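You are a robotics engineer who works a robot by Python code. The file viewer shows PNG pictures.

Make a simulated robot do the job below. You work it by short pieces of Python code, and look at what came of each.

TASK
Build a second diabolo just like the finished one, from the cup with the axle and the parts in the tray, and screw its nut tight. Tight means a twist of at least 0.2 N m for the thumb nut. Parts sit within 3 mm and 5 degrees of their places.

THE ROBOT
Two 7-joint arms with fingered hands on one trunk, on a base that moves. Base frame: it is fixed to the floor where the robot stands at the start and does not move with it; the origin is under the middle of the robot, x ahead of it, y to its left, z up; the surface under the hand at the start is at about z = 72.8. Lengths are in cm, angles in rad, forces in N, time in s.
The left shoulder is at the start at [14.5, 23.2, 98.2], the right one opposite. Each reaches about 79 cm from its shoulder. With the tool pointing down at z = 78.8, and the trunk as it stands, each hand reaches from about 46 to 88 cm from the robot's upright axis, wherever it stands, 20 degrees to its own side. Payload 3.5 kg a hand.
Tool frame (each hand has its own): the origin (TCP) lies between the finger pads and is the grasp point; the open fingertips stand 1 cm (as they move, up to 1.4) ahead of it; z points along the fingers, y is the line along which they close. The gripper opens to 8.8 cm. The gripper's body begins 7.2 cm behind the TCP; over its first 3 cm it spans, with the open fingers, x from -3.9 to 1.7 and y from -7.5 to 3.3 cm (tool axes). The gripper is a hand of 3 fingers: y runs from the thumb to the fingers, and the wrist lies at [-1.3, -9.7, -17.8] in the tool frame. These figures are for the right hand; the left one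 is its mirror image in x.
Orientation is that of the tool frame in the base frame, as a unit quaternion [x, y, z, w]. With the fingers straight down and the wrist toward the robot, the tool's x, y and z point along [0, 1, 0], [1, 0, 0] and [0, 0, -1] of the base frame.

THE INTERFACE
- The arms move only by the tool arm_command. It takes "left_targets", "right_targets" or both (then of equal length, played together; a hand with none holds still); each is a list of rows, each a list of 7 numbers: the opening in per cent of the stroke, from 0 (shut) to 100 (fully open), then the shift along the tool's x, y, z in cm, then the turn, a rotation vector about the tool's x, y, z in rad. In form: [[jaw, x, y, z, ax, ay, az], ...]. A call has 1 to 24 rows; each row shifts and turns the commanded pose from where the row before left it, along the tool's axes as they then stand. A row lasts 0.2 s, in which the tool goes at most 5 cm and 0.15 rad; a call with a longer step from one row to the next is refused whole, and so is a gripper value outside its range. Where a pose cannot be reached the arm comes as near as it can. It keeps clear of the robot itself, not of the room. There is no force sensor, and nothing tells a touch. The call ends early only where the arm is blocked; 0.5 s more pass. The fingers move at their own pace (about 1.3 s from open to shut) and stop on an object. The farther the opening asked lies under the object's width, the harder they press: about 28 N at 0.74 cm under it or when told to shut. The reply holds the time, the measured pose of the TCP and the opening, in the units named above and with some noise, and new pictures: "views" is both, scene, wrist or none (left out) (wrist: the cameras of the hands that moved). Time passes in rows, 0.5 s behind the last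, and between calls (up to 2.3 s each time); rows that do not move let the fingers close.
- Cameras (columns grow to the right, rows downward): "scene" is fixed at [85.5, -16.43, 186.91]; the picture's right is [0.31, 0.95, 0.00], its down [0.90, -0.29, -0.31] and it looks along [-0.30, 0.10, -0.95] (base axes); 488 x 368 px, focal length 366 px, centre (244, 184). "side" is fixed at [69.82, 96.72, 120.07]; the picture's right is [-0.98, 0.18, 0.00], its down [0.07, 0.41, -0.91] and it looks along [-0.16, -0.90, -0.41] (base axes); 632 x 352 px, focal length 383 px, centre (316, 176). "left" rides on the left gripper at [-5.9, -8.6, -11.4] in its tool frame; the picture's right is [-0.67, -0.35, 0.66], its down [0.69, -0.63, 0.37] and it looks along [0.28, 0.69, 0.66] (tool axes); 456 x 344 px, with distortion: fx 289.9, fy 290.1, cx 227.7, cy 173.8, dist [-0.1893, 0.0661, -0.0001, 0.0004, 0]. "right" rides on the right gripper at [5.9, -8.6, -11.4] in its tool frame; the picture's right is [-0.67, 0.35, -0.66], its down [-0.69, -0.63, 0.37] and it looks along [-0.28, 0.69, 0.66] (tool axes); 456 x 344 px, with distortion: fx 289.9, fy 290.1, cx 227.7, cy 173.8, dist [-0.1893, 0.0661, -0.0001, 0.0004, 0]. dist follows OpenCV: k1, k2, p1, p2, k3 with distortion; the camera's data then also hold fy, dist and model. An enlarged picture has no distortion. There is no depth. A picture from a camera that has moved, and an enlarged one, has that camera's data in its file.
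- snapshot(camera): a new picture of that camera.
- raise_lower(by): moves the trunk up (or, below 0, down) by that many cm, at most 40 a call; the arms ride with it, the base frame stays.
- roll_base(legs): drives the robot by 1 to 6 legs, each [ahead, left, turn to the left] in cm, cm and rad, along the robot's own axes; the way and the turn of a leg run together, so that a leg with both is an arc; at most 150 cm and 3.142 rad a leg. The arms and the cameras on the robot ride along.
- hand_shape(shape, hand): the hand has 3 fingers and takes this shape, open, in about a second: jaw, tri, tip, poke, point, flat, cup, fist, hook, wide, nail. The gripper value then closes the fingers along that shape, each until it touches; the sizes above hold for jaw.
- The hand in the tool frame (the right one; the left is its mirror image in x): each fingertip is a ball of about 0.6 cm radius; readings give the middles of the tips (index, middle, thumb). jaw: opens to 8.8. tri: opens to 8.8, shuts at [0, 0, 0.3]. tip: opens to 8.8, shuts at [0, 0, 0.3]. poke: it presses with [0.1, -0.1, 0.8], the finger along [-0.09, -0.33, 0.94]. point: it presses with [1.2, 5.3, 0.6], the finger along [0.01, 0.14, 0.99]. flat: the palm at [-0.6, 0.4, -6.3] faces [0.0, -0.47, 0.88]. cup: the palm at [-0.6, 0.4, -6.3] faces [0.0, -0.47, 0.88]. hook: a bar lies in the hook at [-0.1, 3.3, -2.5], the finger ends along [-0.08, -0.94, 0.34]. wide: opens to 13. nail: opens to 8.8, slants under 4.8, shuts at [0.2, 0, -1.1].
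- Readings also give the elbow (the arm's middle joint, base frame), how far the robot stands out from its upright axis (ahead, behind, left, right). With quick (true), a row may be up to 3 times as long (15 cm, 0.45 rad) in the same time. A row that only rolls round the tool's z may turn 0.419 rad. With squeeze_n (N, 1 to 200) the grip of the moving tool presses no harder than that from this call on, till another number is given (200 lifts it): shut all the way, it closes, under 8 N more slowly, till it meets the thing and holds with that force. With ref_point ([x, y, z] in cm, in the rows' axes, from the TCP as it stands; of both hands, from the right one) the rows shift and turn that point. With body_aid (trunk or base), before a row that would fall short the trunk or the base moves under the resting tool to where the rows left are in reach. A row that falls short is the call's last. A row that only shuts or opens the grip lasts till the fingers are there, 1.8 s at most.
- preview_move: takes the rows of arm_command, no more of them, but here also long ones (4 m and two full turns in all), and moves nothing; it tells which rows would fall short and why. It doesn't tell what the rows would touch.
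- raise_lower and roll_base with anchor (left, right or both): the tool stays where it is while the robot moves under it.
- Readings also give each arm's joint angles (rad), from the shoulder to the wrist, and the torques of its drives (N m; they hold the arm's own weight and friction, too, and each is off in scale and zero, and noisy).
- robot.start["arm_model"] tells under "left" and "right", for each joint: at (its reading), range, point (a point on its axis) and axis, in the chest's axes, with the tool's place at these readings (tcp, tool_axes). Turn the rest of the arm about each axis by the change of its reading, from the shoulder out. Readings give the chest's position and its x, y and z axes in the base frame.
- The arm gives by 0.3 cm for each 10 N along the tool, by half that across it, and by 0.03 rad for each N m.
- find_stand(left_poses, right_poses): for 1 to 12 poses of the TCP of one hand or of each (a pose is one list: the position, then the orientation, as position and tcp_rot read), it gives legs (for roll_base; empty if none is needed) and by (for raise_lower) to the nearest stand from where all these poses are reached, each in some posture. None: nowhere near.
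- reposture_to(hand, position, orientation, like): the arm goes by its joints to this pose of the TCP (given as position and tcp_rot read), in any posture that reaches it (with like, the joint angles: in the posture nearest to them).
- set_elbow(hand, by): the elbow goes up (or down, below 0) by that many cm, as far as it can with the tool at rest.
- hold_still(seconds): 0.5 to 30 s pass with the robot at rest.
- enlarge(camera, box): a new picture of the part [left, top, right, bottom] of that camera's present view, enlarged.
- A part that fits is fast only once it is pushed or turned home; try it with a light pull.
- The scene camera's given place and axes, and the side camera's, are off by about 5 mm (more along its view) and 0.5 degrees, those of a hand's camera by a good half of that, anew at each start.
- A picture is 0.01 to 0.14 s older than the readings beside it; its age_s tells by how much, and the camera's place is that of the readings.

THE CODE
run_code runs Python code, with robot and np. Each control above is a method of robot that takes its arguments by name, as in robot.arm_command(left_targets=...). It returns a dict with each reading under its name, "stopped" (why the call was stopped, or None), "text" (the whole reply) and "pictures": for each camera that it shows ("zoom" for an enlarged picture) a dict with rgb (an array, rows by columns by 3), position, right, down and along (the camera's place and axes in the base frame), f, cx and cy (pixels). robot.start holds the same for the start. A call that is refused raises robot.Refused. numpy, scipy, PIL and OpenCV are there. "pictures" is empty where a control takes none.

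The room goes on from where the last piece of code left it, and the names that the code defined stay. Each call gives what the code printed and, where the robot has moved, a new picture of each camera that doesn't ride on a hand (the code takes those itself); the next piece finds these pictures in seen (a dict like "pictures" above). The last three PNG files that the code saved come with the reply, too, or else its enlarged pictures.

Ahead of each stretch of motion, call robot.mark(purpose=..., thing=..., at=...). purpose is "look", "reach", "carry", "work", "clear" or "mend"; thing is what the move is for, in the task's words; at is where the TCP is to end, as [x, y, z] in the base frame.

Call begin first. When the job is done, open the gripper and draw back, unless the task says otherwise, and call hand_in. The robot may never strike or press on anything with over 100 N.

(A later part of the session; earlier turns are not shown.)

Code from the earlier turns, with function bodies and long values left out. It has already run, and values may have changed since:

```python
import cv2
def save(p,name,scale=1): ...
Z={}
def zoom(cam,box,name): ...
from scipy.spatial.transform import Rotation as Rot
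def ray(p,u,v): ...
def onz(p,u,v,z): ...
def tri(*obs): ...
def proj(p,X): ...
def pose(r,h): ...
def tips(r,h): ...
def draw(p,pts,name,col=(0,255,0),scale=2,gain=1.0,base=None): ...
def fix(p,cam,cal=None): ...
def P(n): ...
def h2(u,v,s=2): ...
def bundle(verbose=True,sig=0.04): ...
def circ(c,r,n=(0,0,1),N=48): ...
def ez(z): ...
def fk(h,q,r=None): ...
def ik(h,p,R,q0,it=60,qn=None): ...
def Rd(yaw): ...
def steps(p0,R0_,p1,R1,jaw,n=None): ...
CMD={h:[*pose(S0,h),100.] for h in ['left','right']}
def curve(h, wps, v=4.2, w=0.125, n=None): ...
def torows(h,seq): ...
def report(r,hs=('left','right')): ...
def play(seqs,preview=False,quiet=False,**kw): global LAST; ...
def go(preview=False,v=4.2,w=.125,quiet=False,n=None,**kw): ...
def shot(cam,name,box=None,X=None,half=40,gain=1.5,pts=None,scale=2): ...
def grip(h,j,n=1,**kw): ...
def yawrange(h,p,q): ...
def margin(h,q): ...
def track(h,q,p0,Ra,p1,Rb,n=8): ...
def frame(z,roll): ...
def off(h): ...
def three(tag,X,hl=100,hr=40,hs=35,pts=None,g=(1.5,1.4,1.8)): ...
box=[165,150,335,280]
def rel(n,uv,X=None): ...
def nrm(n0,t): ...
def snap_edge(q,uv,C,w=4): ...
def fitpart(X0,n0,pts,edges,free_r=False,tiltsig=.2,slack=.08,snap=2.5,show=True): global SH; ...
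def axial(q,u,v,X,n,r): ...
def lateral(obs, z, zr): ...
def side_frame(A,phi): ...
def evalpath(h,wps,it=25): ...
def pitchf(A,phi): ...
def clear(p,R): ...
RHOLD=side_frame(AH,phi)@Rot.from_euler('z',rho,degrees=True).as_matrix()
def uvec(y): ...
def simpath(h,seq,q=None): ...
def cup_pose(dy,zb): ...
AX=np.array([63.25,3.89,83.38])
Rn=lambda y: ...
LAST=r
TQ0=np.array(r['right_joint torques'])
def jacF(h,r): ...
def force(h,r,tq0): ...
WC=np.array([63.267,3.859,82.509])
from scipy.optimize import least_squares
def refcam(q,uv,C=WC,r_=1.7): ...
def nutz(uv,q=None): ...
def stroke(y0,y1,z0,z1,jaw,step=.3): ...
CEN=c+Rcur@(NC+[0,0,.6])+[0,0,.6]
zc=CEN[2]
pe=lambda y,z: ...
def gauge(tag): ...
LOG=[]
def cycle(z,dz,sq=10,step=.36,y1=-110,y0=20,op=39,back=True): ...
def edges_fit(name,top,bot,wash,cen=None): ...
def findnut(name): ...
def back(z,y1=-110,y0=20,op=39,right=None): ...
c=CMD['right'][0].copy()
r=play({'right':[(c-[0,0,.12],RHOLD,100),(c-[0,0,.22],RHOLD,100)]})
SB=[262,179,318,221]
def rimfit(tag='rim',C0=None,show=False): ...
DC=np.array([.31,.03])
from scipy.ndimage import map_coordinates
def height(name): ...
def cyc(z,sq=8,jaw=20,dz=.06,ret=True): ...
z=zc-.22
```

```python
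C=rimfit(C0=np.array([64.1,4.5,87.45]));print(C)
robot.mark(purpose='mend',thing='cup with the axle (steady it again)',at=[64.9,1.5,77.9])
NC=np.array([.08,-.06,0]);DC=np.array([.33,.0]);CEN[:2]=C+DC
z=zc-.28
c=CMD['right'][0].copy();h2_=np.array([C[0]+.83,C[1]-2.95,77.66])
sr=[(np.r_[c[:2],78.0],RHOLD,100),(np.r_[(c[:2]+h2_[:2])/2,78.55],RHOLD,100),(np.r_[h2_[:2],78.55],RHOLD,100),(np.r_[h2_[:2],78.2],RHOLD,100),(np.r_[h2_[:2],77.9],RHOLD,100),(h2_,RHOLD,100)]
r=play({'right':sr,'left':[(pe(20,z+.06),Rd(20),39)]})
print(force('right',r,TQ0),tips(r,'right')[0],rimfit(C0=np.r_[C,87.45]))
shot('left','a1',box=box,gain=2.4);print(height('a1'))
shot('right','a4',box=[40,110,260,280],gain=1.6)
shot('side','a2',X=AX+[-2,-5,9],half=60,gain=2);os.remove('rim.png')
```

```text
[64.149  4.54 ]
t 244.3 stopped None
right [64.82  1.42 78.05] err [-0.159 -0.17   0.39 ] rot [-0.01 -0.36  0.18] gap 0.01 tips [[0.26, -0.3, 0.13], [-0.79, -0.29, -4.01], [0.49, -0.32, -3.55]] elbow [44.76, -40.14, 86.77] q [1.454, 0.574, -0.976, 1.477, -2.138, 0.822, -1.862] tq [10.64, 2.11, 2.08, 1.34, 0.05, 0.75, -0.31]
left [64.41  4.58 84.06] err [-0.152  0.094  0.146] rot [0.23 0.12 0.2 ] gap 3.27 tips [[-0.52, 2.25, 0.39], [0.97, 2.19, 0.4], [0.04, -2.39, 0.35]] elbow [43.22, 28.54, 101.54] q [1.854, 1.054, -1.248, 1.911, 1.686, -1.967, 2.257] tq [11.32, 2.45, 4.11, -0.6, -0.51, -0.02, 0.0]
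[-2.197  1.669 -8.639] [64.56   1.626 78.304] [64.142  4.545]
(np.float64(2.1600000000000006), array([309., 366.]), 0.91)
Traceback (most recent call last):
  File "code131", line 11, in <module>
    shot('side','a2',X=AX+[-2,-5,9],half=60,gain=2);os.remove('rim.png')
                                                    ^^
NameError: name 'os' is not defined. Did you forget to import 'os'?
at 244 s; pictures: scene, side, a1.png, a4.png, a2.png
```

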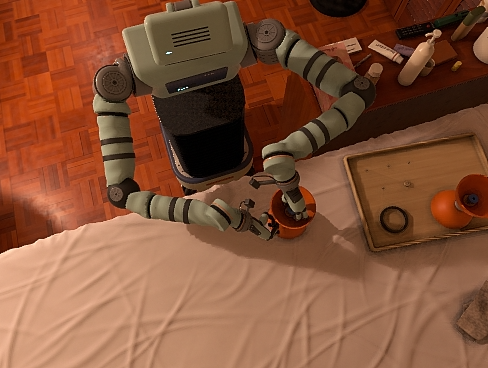

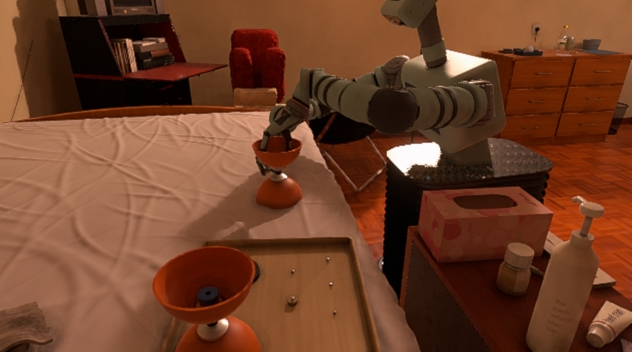

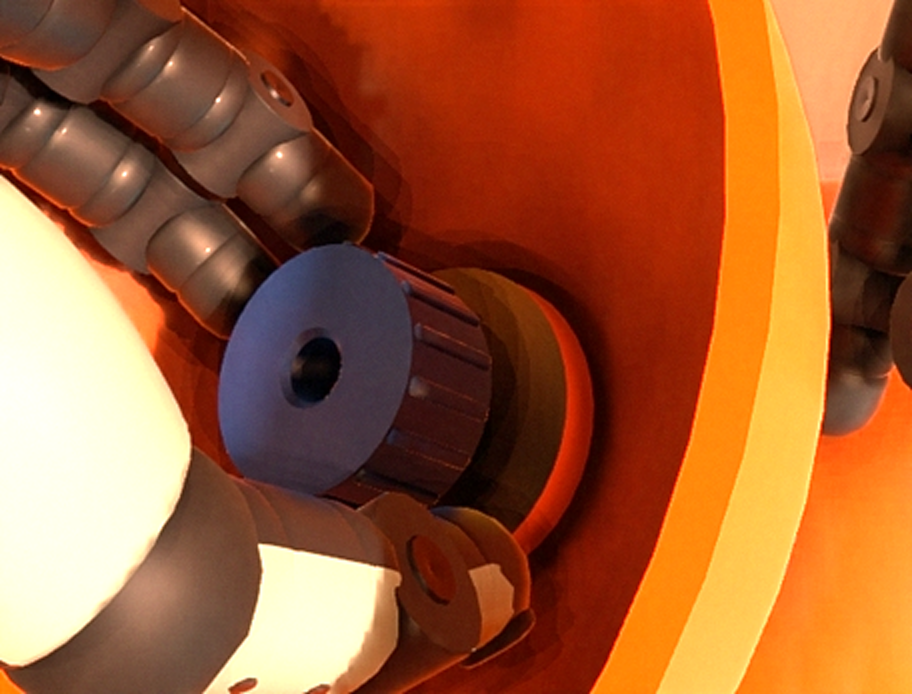

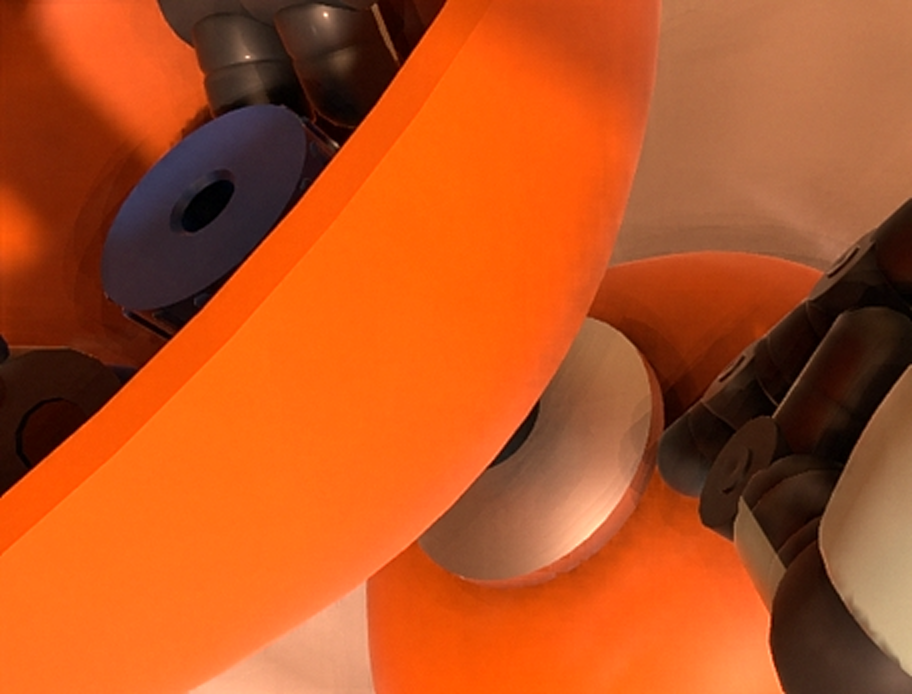

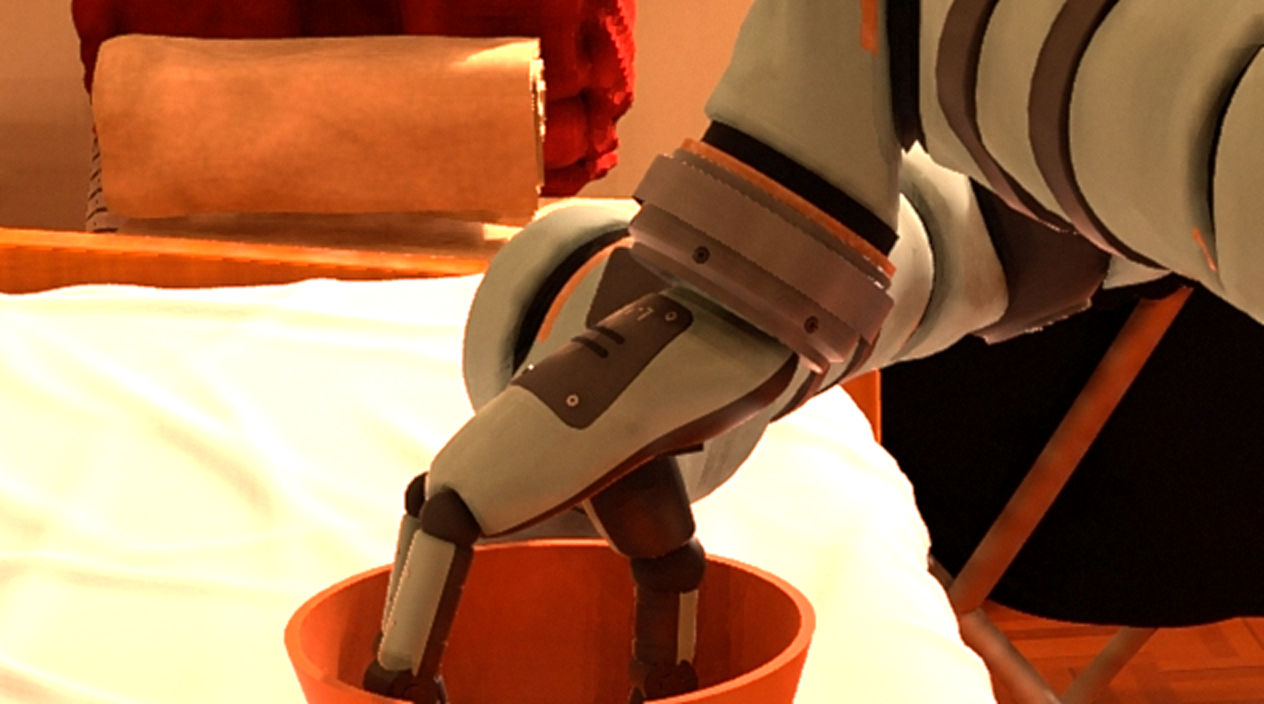

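```python
import os
DC=np.array([.39,.04])
robot.mark(purpose='work',thing='thumb nut',at=[64.2,4.6,84.0])
CEN[:2]=C+DC;c=CMD['right'][0].copy()
r=play({'right':[(c-[0,0,.12],RHOLD,100),(c-[0,0,.24],RHOLD,100)],'left':[(pe(20,z+.06),Rd(20),39)]},quiet=True);print(force('right',r,TQ0))
def cyc(z,sq=8,jaw=20,dz=.04,ret=True,step=.36):
    C=rimfit(C0=np.r_[CEN[:2]-DC,87.45]);d=np.linalg.norm(C+DC-CEN[:2])
    if d>.35: print('moved',C);return False
    pre=[]
    if d>.07: CEN[:2]=C+DC;pre=[(pe(20,CMD['left'][0][2]),Rd(20),CMD['left'][2])]
    p_=pre[0][0] if pre else CMD['left'][0]
    r=play({'left':pre+[(p_,Rd(20),jaw)]},quiet=True,squeeze_n=sq);t1=r['time'];g1=r['left_finger_gap'];tp=np.array(r['left_fingertips'])[:,1]
    r=play({'left':stroke(20,-110,z,z-dz,jaw,step)},quiet=True)
    print('C',C.round(2),'t',t1,r['time'],'gap',g1,r['left_finger_gap'],tp,np.array(r['left_fingertips'])[:,1],'err',(pose(r,'left')[0]-CMD['left'][0]).round(2),'rz',np.degrees(Rot.from_matrix(pose(r,'left')[1]@CMD['left'][1].T).as_rotvec())[2].round(2),'tq',r['left_joint torques'][3:],'RF',force('right',r,TQ0).round(1),r['stopped'])
    shot('left','e',box=box,gain=2.4);LOG.append(r)
    if r['stopped'] or abs(r['left_joint torques'][6])>.14: return False
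    if ret:
        r=back(z-dz+.08);shot('left','a1',box=box,gain=2.4);print('   h',height('a1'))
    return True
for k in range(3):
    if not cyc(z): break
    z-=.036
os.remove('rim.png')
```

```text
[ -2.98   -0.196 -13.333]
C [64.14  4.55] t 246.3 248.4 gap 2.13 2.1 [ 1.52  1.64 -1.79] [ 1.52  1.53 -1.63] err [-0.3   0.02  0.08] rz 0.08 tq [2.45, 1.19, 0.76, 0.08] RF [  2.4   4.6 -15.6] None
   h (np.float64(2.1400000000000006), array([316., 381.]), 0.87)
C [64.14  4.55] t 253.4 255.4 gap 2.32 2.17 [ 1.54  1.45 -1.71] [ 1.54  1.56 -1.64] err [-0.17  0.06  0.18] rz 0.3 tq [1.29, 0.57, 0.64, 0.0] RF [  3.4   6.4 -17.7] None
   h (np.float64(2.0900000000000007), array([308., 381.]), 0.86)
C [64.15  4.56] t 259.6 261.7 gap 2.19 2.29 [ 1.57  1.49 -1.78] [ 1.6   1.54 -1.62] err [-0.26 -0.07  0.02] rz 0.42 tq [1.15, 0.47, 0.73, -0.03] RF [  2.2   6.1 -16.9] None
   h (np.float64(2.0400000000000005), array([309., 381.]), 0.85)
at 265 s; pictures: scene, side, e.png, a1.png
```

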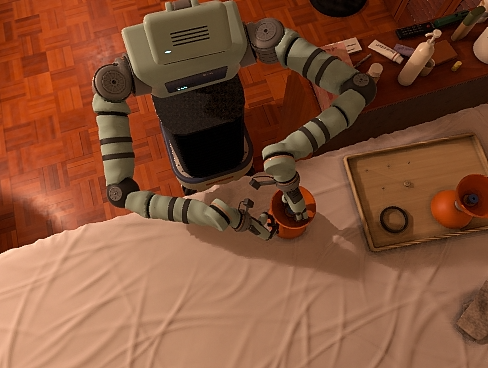

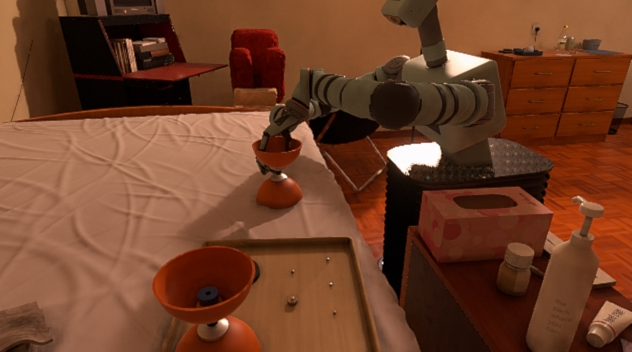

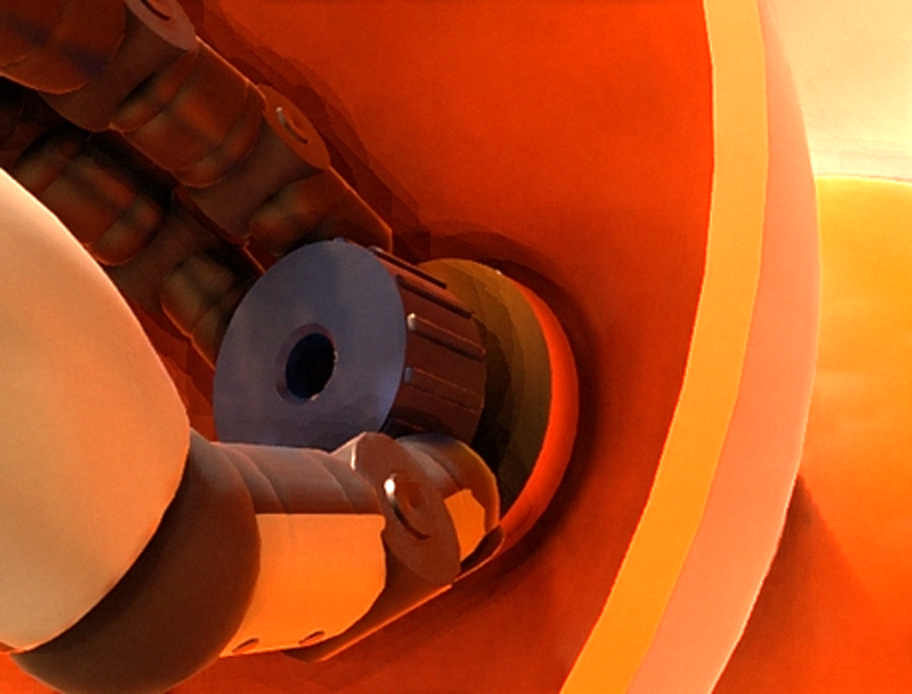

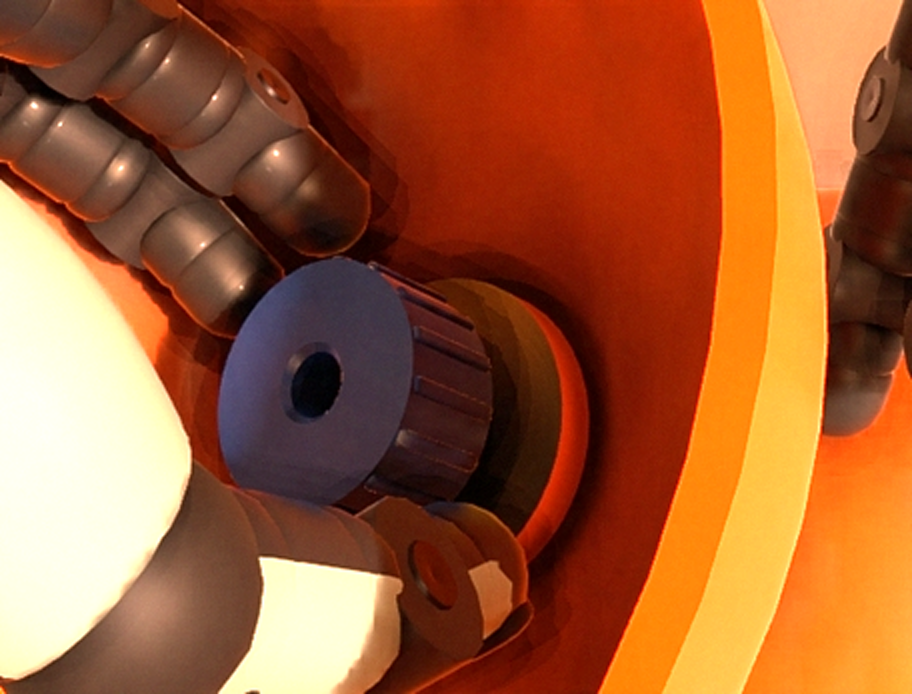

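```python
for k in range(5):
    if not cyc(z): break
    z-=.036
os.remove('rim.png')
```

```text
C [64.16  4.57] t 266.4 268.5 gap 2.15 2.15 [ 1.53  1.52 -1.7 ] [ 1.53  1.52 -1.54] err [-0.27  0.08  0.06] rz 0.42 tq [0.78, -0.17, 0.41, -0.05] RF [  2.4   8.  -17.1] None
   h (np.float64(2.0100000000000007), array([315., 389.]), 0.83)
C [64.16  4.58] t 272.7 274.7 gap 2.4 2.18 [ 1.35  1.47 -1.84] [ 1.63  1.5  -1.7 ] err [-0.21  0.04  0.07] rz 0.3 tq [0.42, 0.11, 0.6, -0.11] RF [  1.4   5.8 -16.7] None
   h (np.float64(2.0100000000000007), array([301., 383.]), 0.8)
C [64.18  4.6 ] t 279.1 281.2 gap 2.23 2.12 [ 1.52  1.53 -1.69] [ 1.64  1.61 -1.54] err [-0.2   0.15  0.09] rz 0.55 tq [0.95, 0.52, 0.64, -0.07] RF [  1.3   6.4 -17.2] None
   h (np.float64(1.9400000000000004), array([303., 390.]), 0.79)
C [64.2  4.6] t 285.3 287.4 gap 2.19 1.93 [ 1.5   1.4  -1.79] [ 1.4   1.38 -1.26] err [-0.04  0.07 -0.1 ] rz 0.42 tq [0.89, -0.02, 0.32, -0.01] RF [  0.2   4.9 -17. ] None
   h (np.float64(1.9500000000000004), array([309., 378.]), 0.8)
C [64.23  4.66] t 291.7 293.8 gap 2.19 2.31 [ 1.43  1.51 -1.77] [ 1.67  1.47 -1.62] err [-0.24 -0.05 -0.03] rz 0.42 tq [0.96, 0.34, 0.37, -0.04] RF [  1.    6.3 -17.2] None
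   h (np.float64(1.9800000000000004), array([297., 391.]), 0.8)
at 297 s; pictures: scene, side, e.png, a1.png
```

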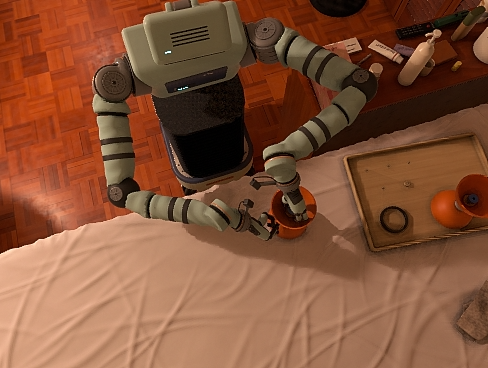

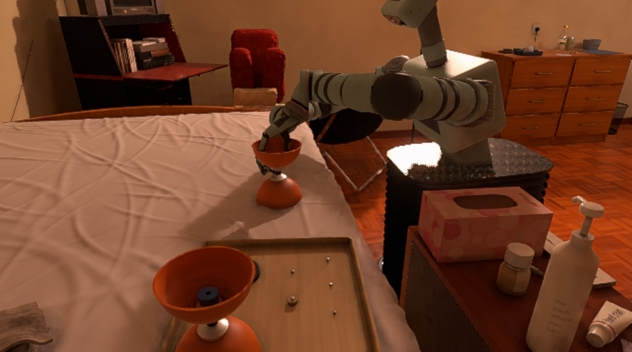

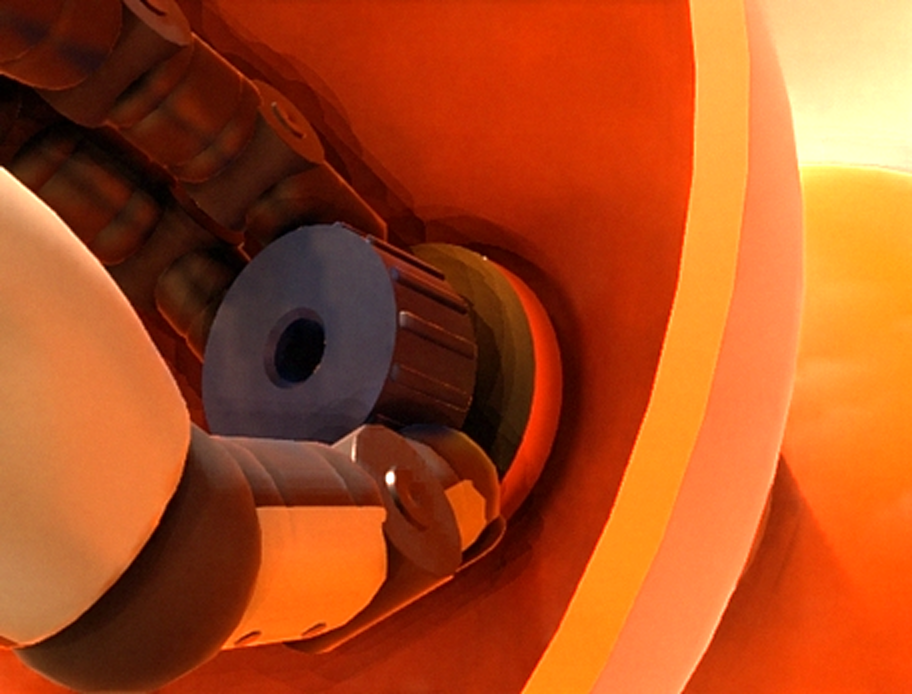

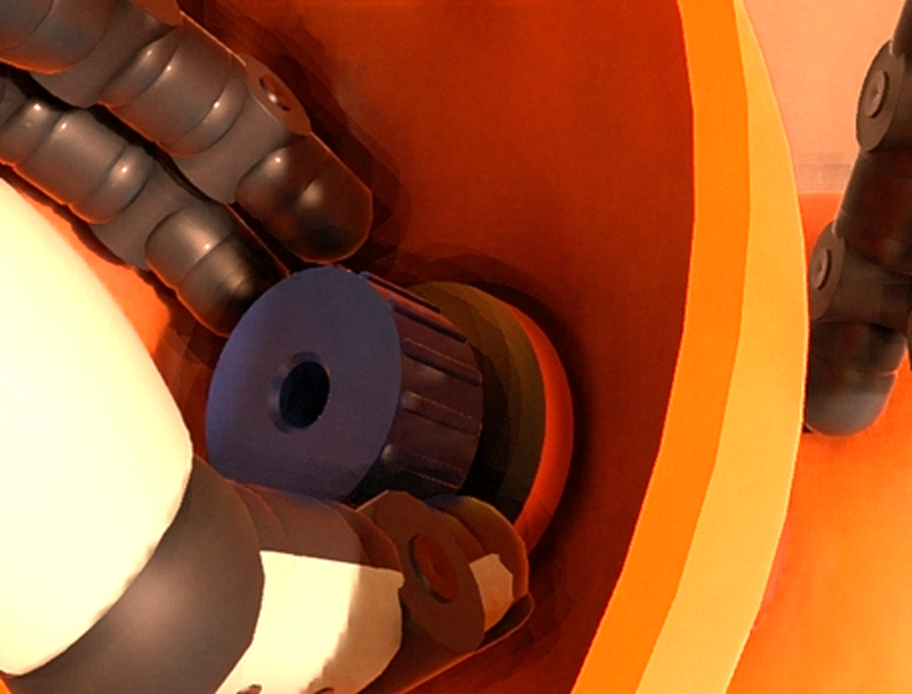

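```python
shot('left','b2',box=[190,175,290,250],gain=3.5)
print(LAST['left_joint angles'],LAST['left_elbow'],z,pose(LAST,'left')[0])
shot('right','b3',X=np.r_[CEN[:2]-DC,84.4],half=60,gain=3)
```

```text
[1.977, 1.075, -1.429, 1.899, 1.658, -1.808, 2.227] [42.92, 28.55, 104.42] 83.56568738975393 [64.73  4.52 83.65]
at 297 s; pictures: b2.png, b3.png
```

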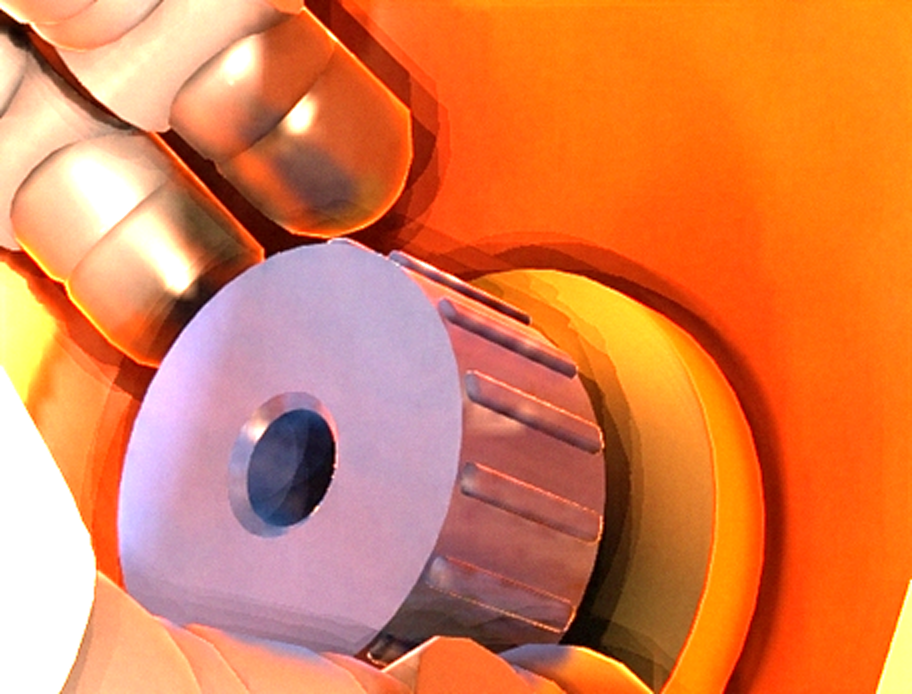

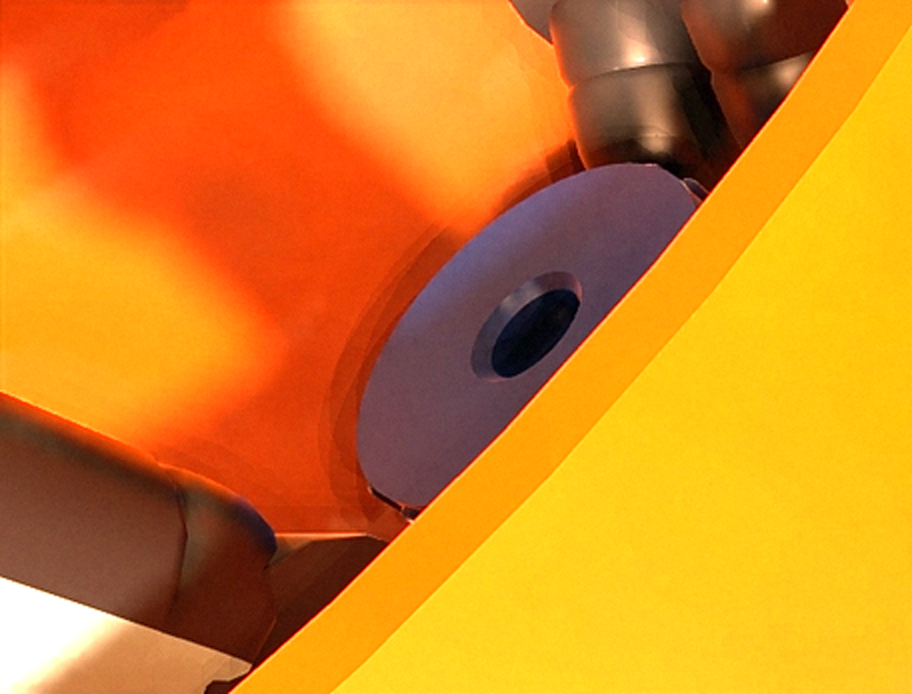

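```python
X4=edges_fit('b2',[(320,241),(240,273),(170,345),(130,435),(118,520),(400,268),(445,330),(462,420),(448,510),(405,605)],[(604,470),(602,545),(575,615)],[(540,269),(620,297),(680,360),(712,450),(715,540),(690,650)],(283,464))
print(X4[2]-82.51)
p,R=pose(LAST,'left');print(R.T@(X4-p))
```

```text
[64.38   4.628 84.384] [-1.5 -1.2 -2.1 -1.9 -1.6  0.5  0.4 -0.4 -0.7 -2.2 -0.3 -2.6 -1.5 -2.1  0.3  0.9  1.2  1.  -1.  -0.1 -0.8]
1.873750479477053
[ 0.224 -0.286 -0.735]
at 297 s; pictures: none, as the robot has not moved
```

```python
s=robot.snapshot(camera='left');print([k for k in s.keys()]);print(s['text'][:600])
s2=robot.snapshot(camera='left');print(s.get('left_joint torques'),s2.get('left_joint torques'),s.get('time'),s2.get('time'))
```

```text
['stopped', 'text', 'taken', 'pictures']
taken
None None None None
at 297 s; pictures: none, as the robot has not moved
```

```python
def twist(r):
    q=np.array(r['left_joint angles']);J=jacF('left',r);p,R=fk('left',q)[:2];A=J[3:,4:]
    M=np.linalg.solve(A.T,np.array(r['left_joint torques'][4:]));rr=R@(np.array([.1,-.06,.3])-np.array([1.3,-9.7,-17.8]));rr/=np.linalg.norm(rr)
    return float(M@rr/-rr[2])   # clockwise twist put on the nut, from above
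tw=np.array([twist(r_) for r_ in LOG]);print(tw.round(2),tw.mean(),tw.std(),twist(LAST))
J=jacF('left',LAST);print((J[3:,6]).round(2))
```

```text
[ 0.01  0.04 -0.13  0.02  0.04  0.03  0.04  0.   -0.01 -0.07  0.02  0.06 -0.06  0.04] 0.002001074579627443 0.052014884543394695 0.09621094642476352
[-0.57 -0.21  0.79]
at 297 s; pictures: none, as the robot has not moved
```

```python
z=83.66
def cyc2(z,sq=8,jaw=20,dz=.03,y1=-110,step=.36):
    C=rimfit(C0=np.r_[CEN[:2]-DC,87.45]);d=np.linalg.norm(C+DC-CEN[:2]);os.remove('rim.png')
    assert d<.35,C
    pre=[]
    if d>.07 or abs(CMD['left'][0][2]-z-.06)>.06: CEN[:2]=C+DC;pre=[(pe(20,z+.06),Rd(20),CMD['left'][2])]
    p_=pre[0][0] if pre else CMD['left'][0]
    r=play({'left':pre+[(p_,Rd(20),jaw)]},quiet=True,squeeze_n=sq);g1=r['left_finger_gap'];tp=np.array(r['left_fingertips'])[:,1];t0=twist(r)
    shot('left','s',box=[190,170,290,250],gain=3)
    r=play({'left':stroke(20,y1,z,z-dz,jaw,step)},quiet=True)
    print('C',C.round(2),'t',r['time'],'gap',g1,r['left_finger_gap'],tp,r['left_fingertips'],'err',(pose(r,'left')[0]-CMD['left'][0]).round(2),'rz',np.degrees(Rot.from_matrix(pose(r,'left')[1]@CMD['left'][1].T).as_rotvec())[2].round(2),'twist',round(t0,2),round(twist(r),2),'RF',force('right',r,TQ0).round(1),r['stopped'])
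    shot('left','e',box=[190,170,290,250],gain=3);LOG.append(r);return r
r=cyc2(z)
```

```text
C [64.24  4.67] t 300.2 gap 2.22 1.77 [ 1.38  1.43 -1.88] [[-0.56, 0.74, 0.16], [0.88, 1.27, 0.22], [-0.53, -1.44, 0.12]] err [-0.04  0.49  0.04] rz 0.77 twist 0.14 0.07 RF [ -4.5   1.  -15.1] None
at 300 s; pictures: scene, side, s.png, e.png
```

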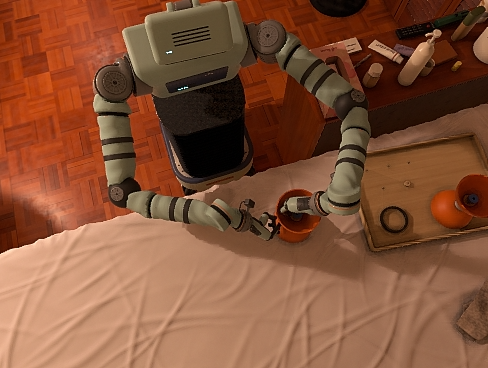

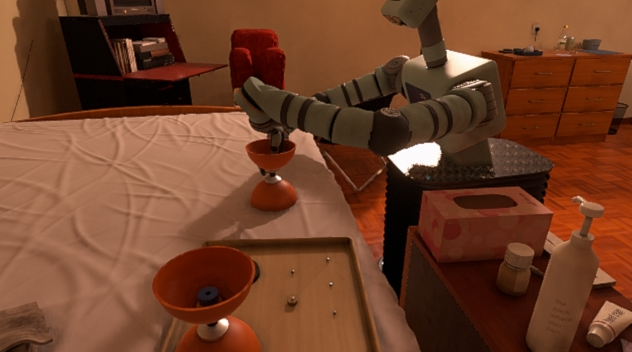

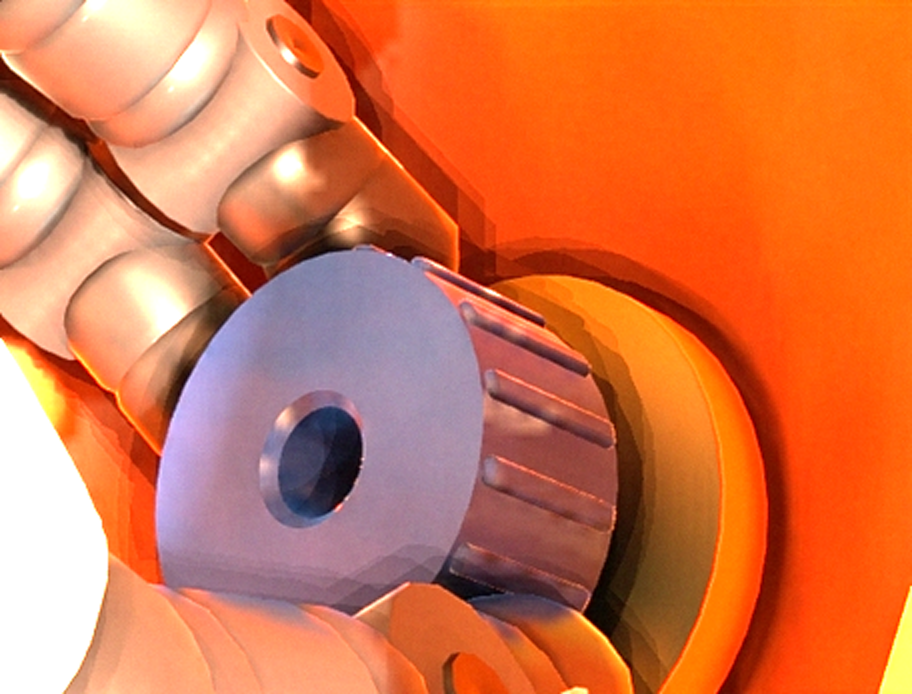

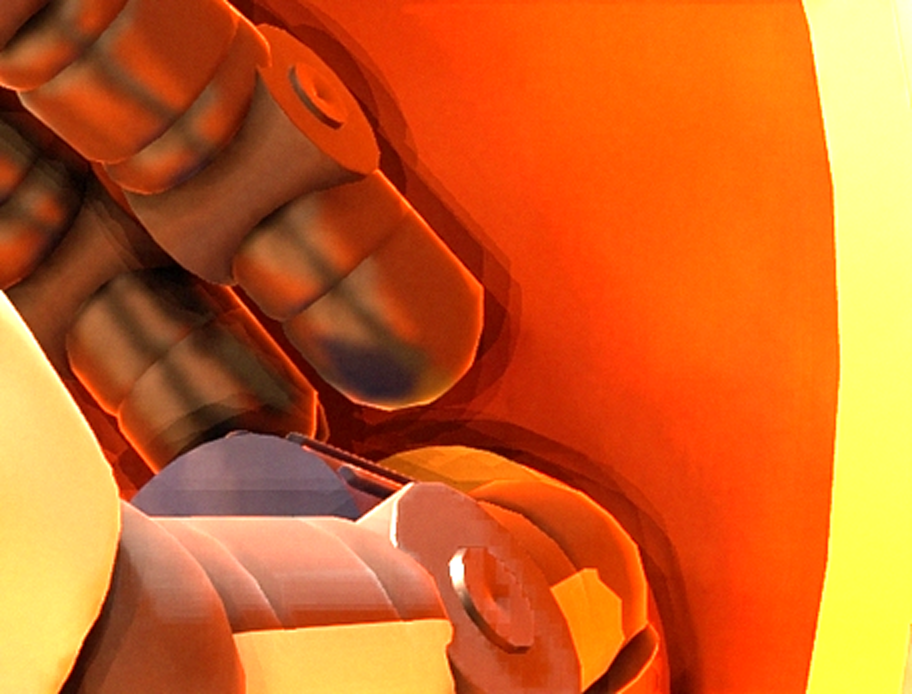

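```python
Cn=np.array([65.8,5.0])
shot('side','a2',X=np.r_[Cn,81],half=70,gain=1.8,pts=np.vstack([circ(np.r_[64.24,4.67,87.45],6.4),circ(np.r_[64.27,4.69,72.4],6.4)]))
shot('scene','a3',X=np.r_[Cn,81],half=40,gain=1.8,pts=np.vstack([circ(np.r_[64.24,4.67,87.45],6.4),circ(np.r_[64.27,4.69,72.4],6.4)]))
shot('right','a4',gain=1.6)
print(LAST['text'])
```

```text
time: 300.2
left_position: [64.5, 5.17, 83.67]
left_tcp_rot: [0.986, -0.167, -0.001, 0.001]
left_finger_gap: 1.77
left_shape: jaw
left_fingertips: [[-0.56, 0.74, 0.16], [0.88, 1.27, 0.22], [-0.53, -1.44, 0.12]]
left_joint angles: [1.679, 0.956, -0.976, 1.225, 2.672, -1.876, -0.644]
left_joint torques: [13.16, 0.74, 4.28, 1.64, 1.2, 1.57, -0.12]
left_elbow: [44.05, 28.0, 96.94]
right_position: [64.97, 1.54, 78.11]
right_tcp_rot: [0.622, 0.583, 0.226, -0.471]
right_finger_gap: 0.01
right_shape: poke
right_fingertips: [[0.14, 0.73, 0.42], [-0.79, -0.29, -4.01], [0.51, -0.19, -3.47]]
right_joint angles: [1.442, 0.567, -0.955, 1.471, -2.15, 0.831, -1.878]
right_joint torques: [7.08, 2.03, -1.37, 0.8, 0.07, 1.77, -0.47]
right_elbow: [44.54, -39.79, 86.24]
left joints allow a turn about the tool's z of: [0.349, -3.491]
trunk travel left (down, up): [-7.5, 37.9]
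robot x, y, heading: [3.18, -10.16, -0.001]
stands out: [71.8, 25.2, 45.1, 36.6]
chest position: [11.41, -9.98, 97.78]
chest axes: [[0.9287, 0.0, -0.3708], [-0.0004, 1.0, -0.001], [0.3708, 0.0011, 0.9287]]
at 300 s; pictures: a2.png, a3.png, a4.png
```

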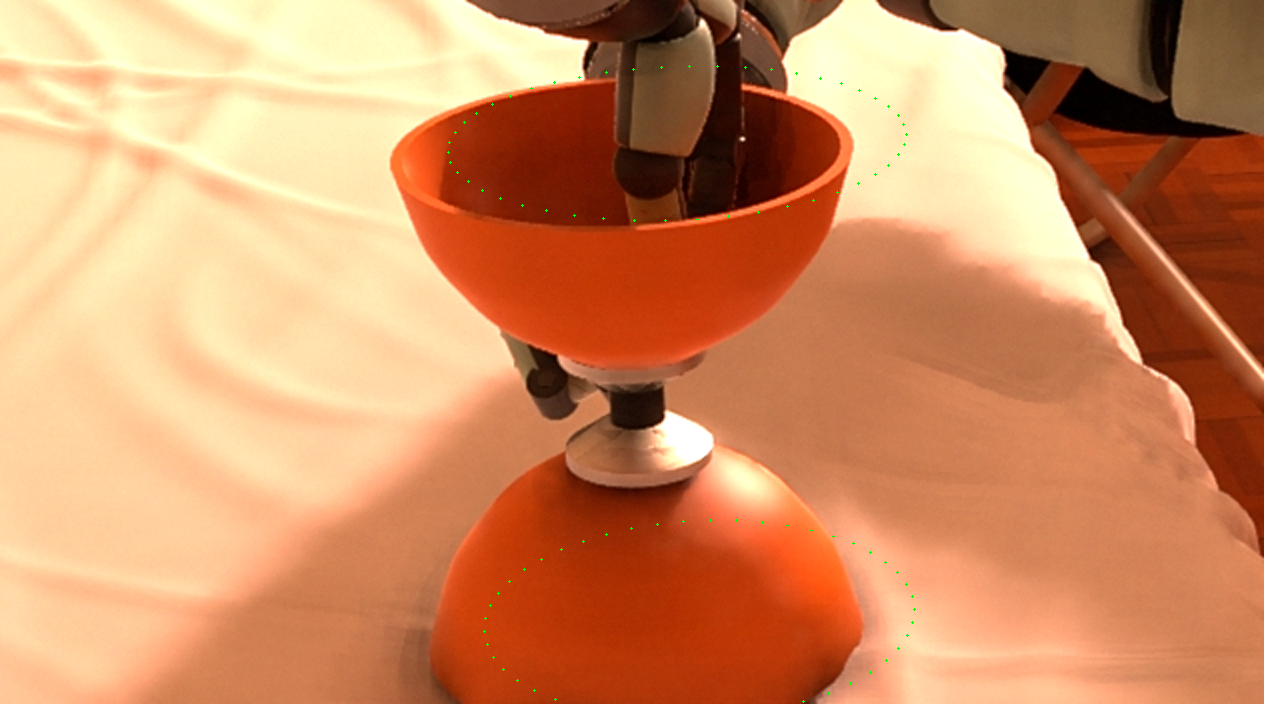

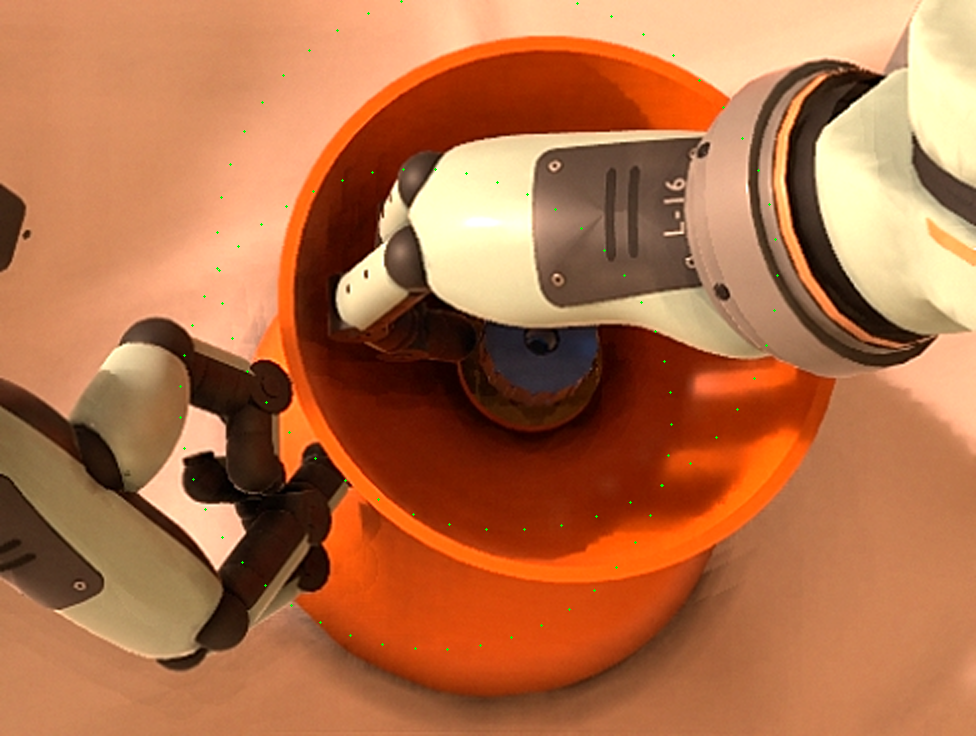

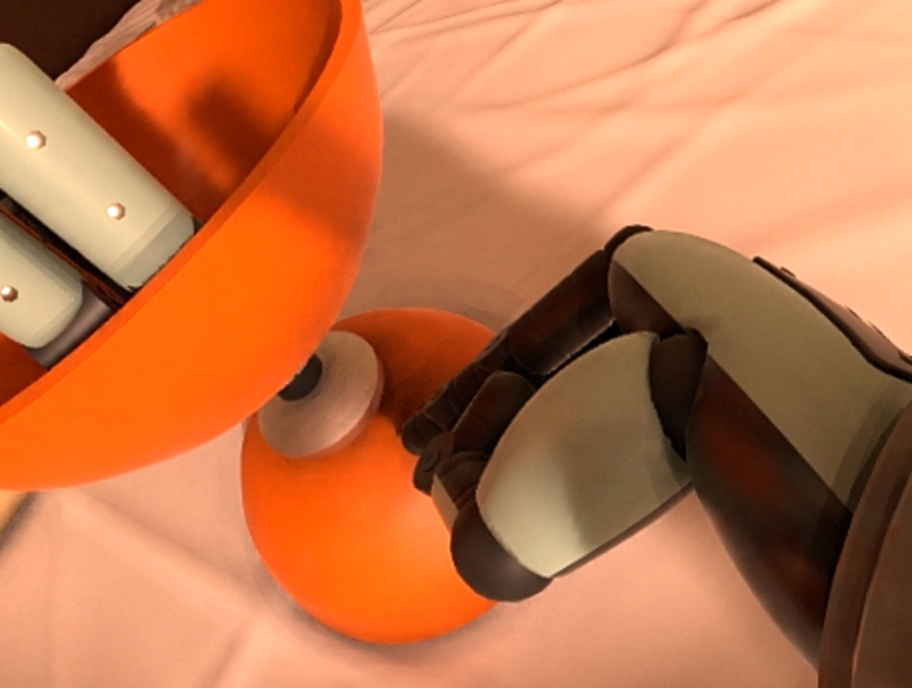

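```python
def wristF(r,r0):
    out=[]
    for x in (r,r0):
        J=jacF('left',x);M=np.linalg.solve(J[3:,4:].T,np.array(x['left_joint torques'][4:]));out.append(pose(x,'left')[1].T@M)
    return out
for r_ in LOG:
    M=wristF(r_,r_)[0];print(M.round(2),r_['left_fingertips'][2],round(twist(r_),2))
print('now',rimfit(C0=np.array([65.7,5.5,87.45]),show=True))
```

```text
[-0.58 -0.16  0.06] [-0.1, -1.35, 0.26] 0.01
[-1.32  0.2  -0.15] [-0.2, -1.39, 0.19] 0.04
[-0.33  1.21 -0.79] [-0.15, -1.6, 0.18] -0.13
[-0.42  0.55 -0.3 ] [-0.12, -1.77, 0.32] 0.02
[-0.55  0.15 -0.08] [-0.06, -1.54, 0.22] 0.04
[-1.25 -0.11  0.01] [-0.11, -1.69, 0.17] 0.03
[-1.16 -0.29  0.12] [-0.06, -1.63, 0.18] 0.04
[-0.71  0.21 -0.16] [-0.08, -1.64, 0.17] 0.0
[-0.69  0.43 -0.28] [-0.12, -1.62, 0.17] -0.01
[-0.1   0.63 -0.41] [-0.03, -1.54, 0.17] -0.07
[-0.4   0.67 -0.37] [-0.02, -1.7, 0.21] 0.02
[-0.69  0.34 -0.17] [0.01, -1.54, 0.23] 0.06
[-0.14  0.37 -0.26] [-0.23, -1.26, 0.08] -0.06
[-0.43  0.17 -0.07] [-0.19, -1.62, 0.18] 0.04
[-1.61  0.86 -0.49] [-0.53, -1.44, 0.12] 0.07
19 [65.945  5.62   6.511] 0.41
now [65.945  5.62 ]
at 300 s; pictures: rim.png
```

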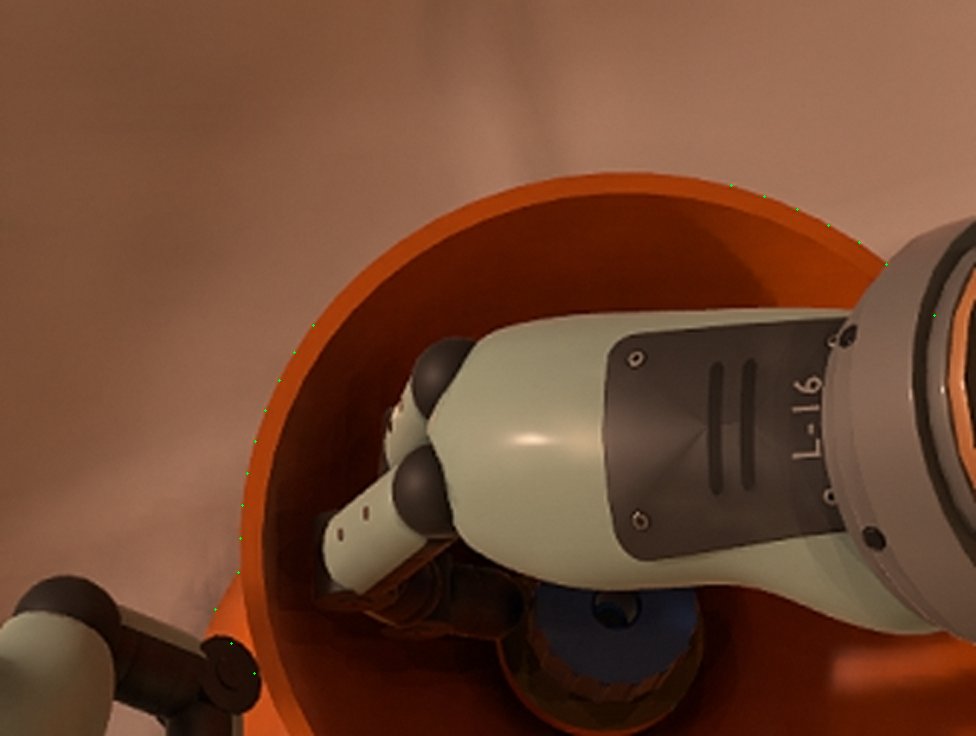

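```python
robot.mark(purpose='mend',thing='thumb nut',at=[65.9,5.6,83.8])
r=play({'left':[(CMD['left'][0]+[0,0,.08],CMD['left'][1],48)]})
print(wristF(r,r)[0],twist(r),force('right',r,TQ0),r['right_fingertips'])
SB=[266,183,322,225]
def rimfit(tag='rim',C0=None,show=False):
    q=shot('scene',tag,box=SB,gain=1.5);im=np.asarray(Z[tag]['rgb']).astype(float);f=cv2.GaussianBlur((im[...,2]+im[...,1]*.3)/(im[...,0]+5),(0,0),.8)
    C=C0.copy();pts=[]
    for a in np.radians(np.arange(20,275,4)):
        rr=np.linspace(6.05,6.9,60);uv=proj(q,C+np.outer(rr,[np.cos(a),np.sin(a),0]))
        if uv[:,0].min()<1 or uv[:,0].max()>im.shape[1]-2 or uv[:,1].min()<1 or uv[:,1].max()>im.shape[0]-2: continue
        v=map_coordinates(f,[uv[:,1],uv[:,0]],order=1);g=np.gradient(v);i=np.argmax(g)
        if g[i]>.012 and 5<i<56 and v[max(i-10,0)]<.25: pts.append(C+rr[i]*np.array([np.cos(a),np.sin(a),0]))
    pts=np.array(pts);s=least_squares(lambda x:np.linalg.norm(pts[:,:2]-x[:2],axis=1)-6.408,[C[0],C[1]],loss='cauchy',f_scale=.03)
    if show: draw(q,pts,tag+'.png');print(len(pts),s.x,np.median(np.abs(s.fun)).round(3))
    else: os.remove(tag+'.png')
    return s.x[:2]
C=rimfit(C0=np.array([65.8,5.6,87.45]),show=True)
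shot('left','a1',box=box,gain=2.6)
```

```text
t 301.5 stopped None
left [64.6   4.9  84.25] err [0.063 0.223 0.54 ] rot [-1.    0.29  0.42] gap 4.05 tips [[-0.53, 2.61, 0.41], [0.86, 2.54, 0.3], [0.0, -2.8, 0.23]] elbow [44.07, 27.77, 97.07] q [1.686, 0.956, -0.97, 1.216, 2.691, -1.883, -0.644] tq [8.77, 1.13, 1.1, 1.46, -0.9, -0.12, -0.04]
[ 0.7    0.614 -0.414] -0.13322571529125268 [-1.314  3.381 -4.548] [[0.18, 0.08, 0.33], [-0.79, -0.29, -4.01], [0.51, -0.19, -3.47]]
9 [65.416  5.475] 0.059
at 305 s; pictures: scene, side, rim.png, a1.png
```

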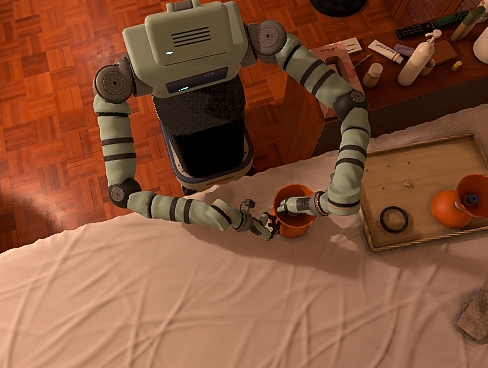

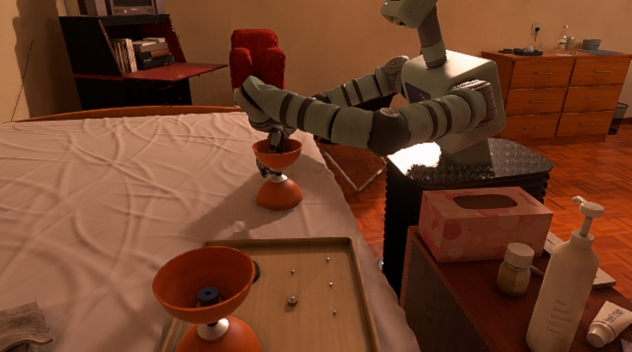

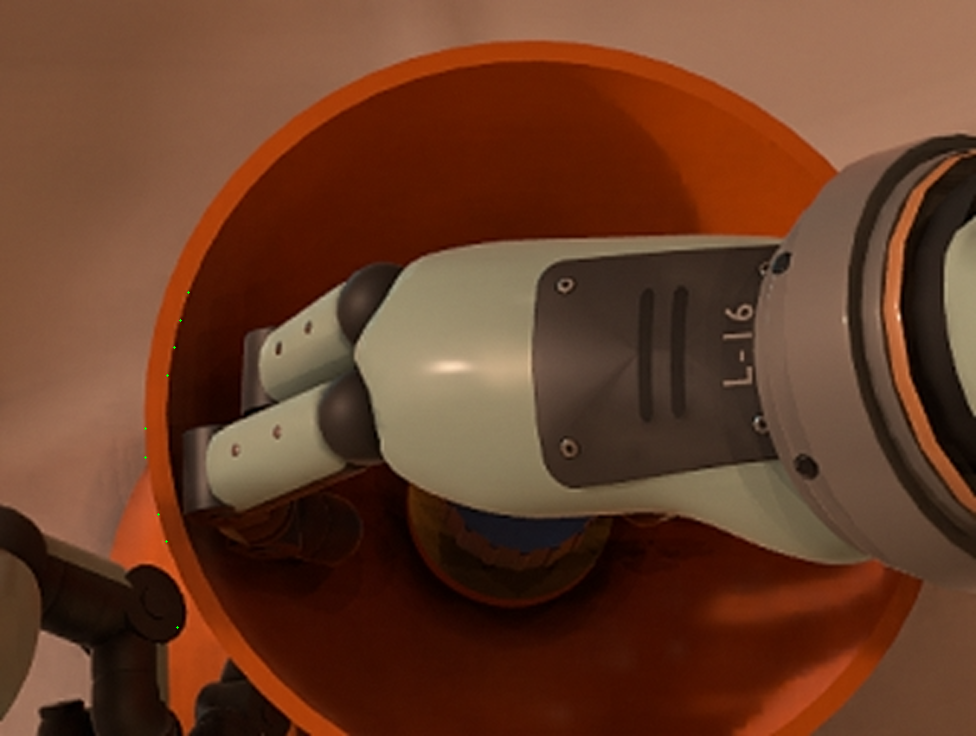

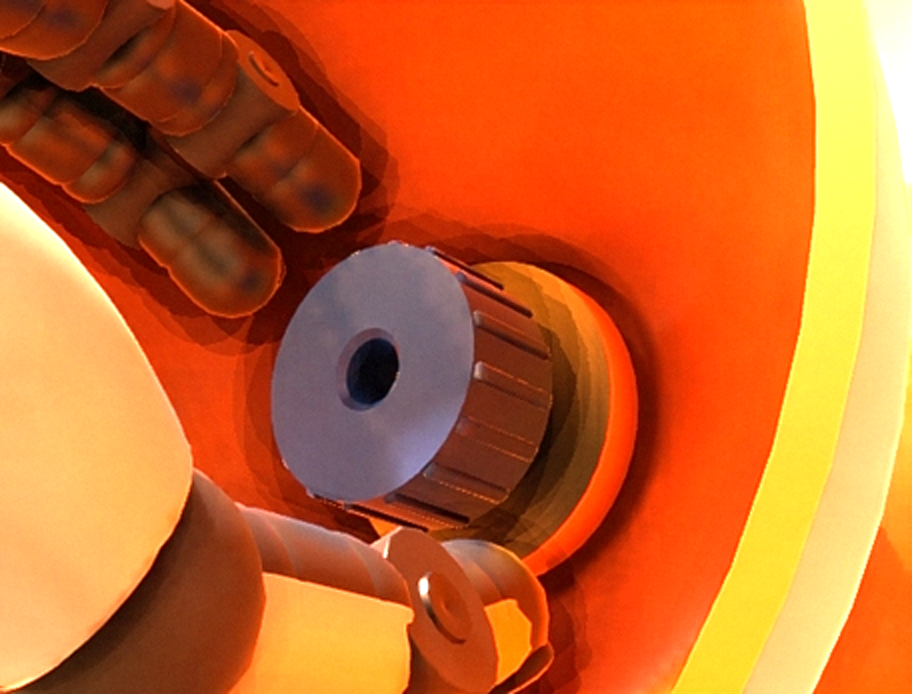

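```python
shot('side','a2',X=np.r_[64.5,5,81],half=70,gain=1.8,pts=np.vstack([circ(np.r_[64.24,4.67,87.45],6.4),circ(np.r_[64.27,4.69,72.4],6.4)]))
shot('scene','a3',X=np.r_[64.5,5,81],half=40,gain=1.8,pts=np.vstack([circ(np.r_[64.24,4.67,87.45],6.4),circ(np.r_[64.27,4.69,72.4],6.4)]))
shot('right','a4',gain=1.6)
```

```text
at 312 s; pictures: a2.png, a3.png, a4.png
```

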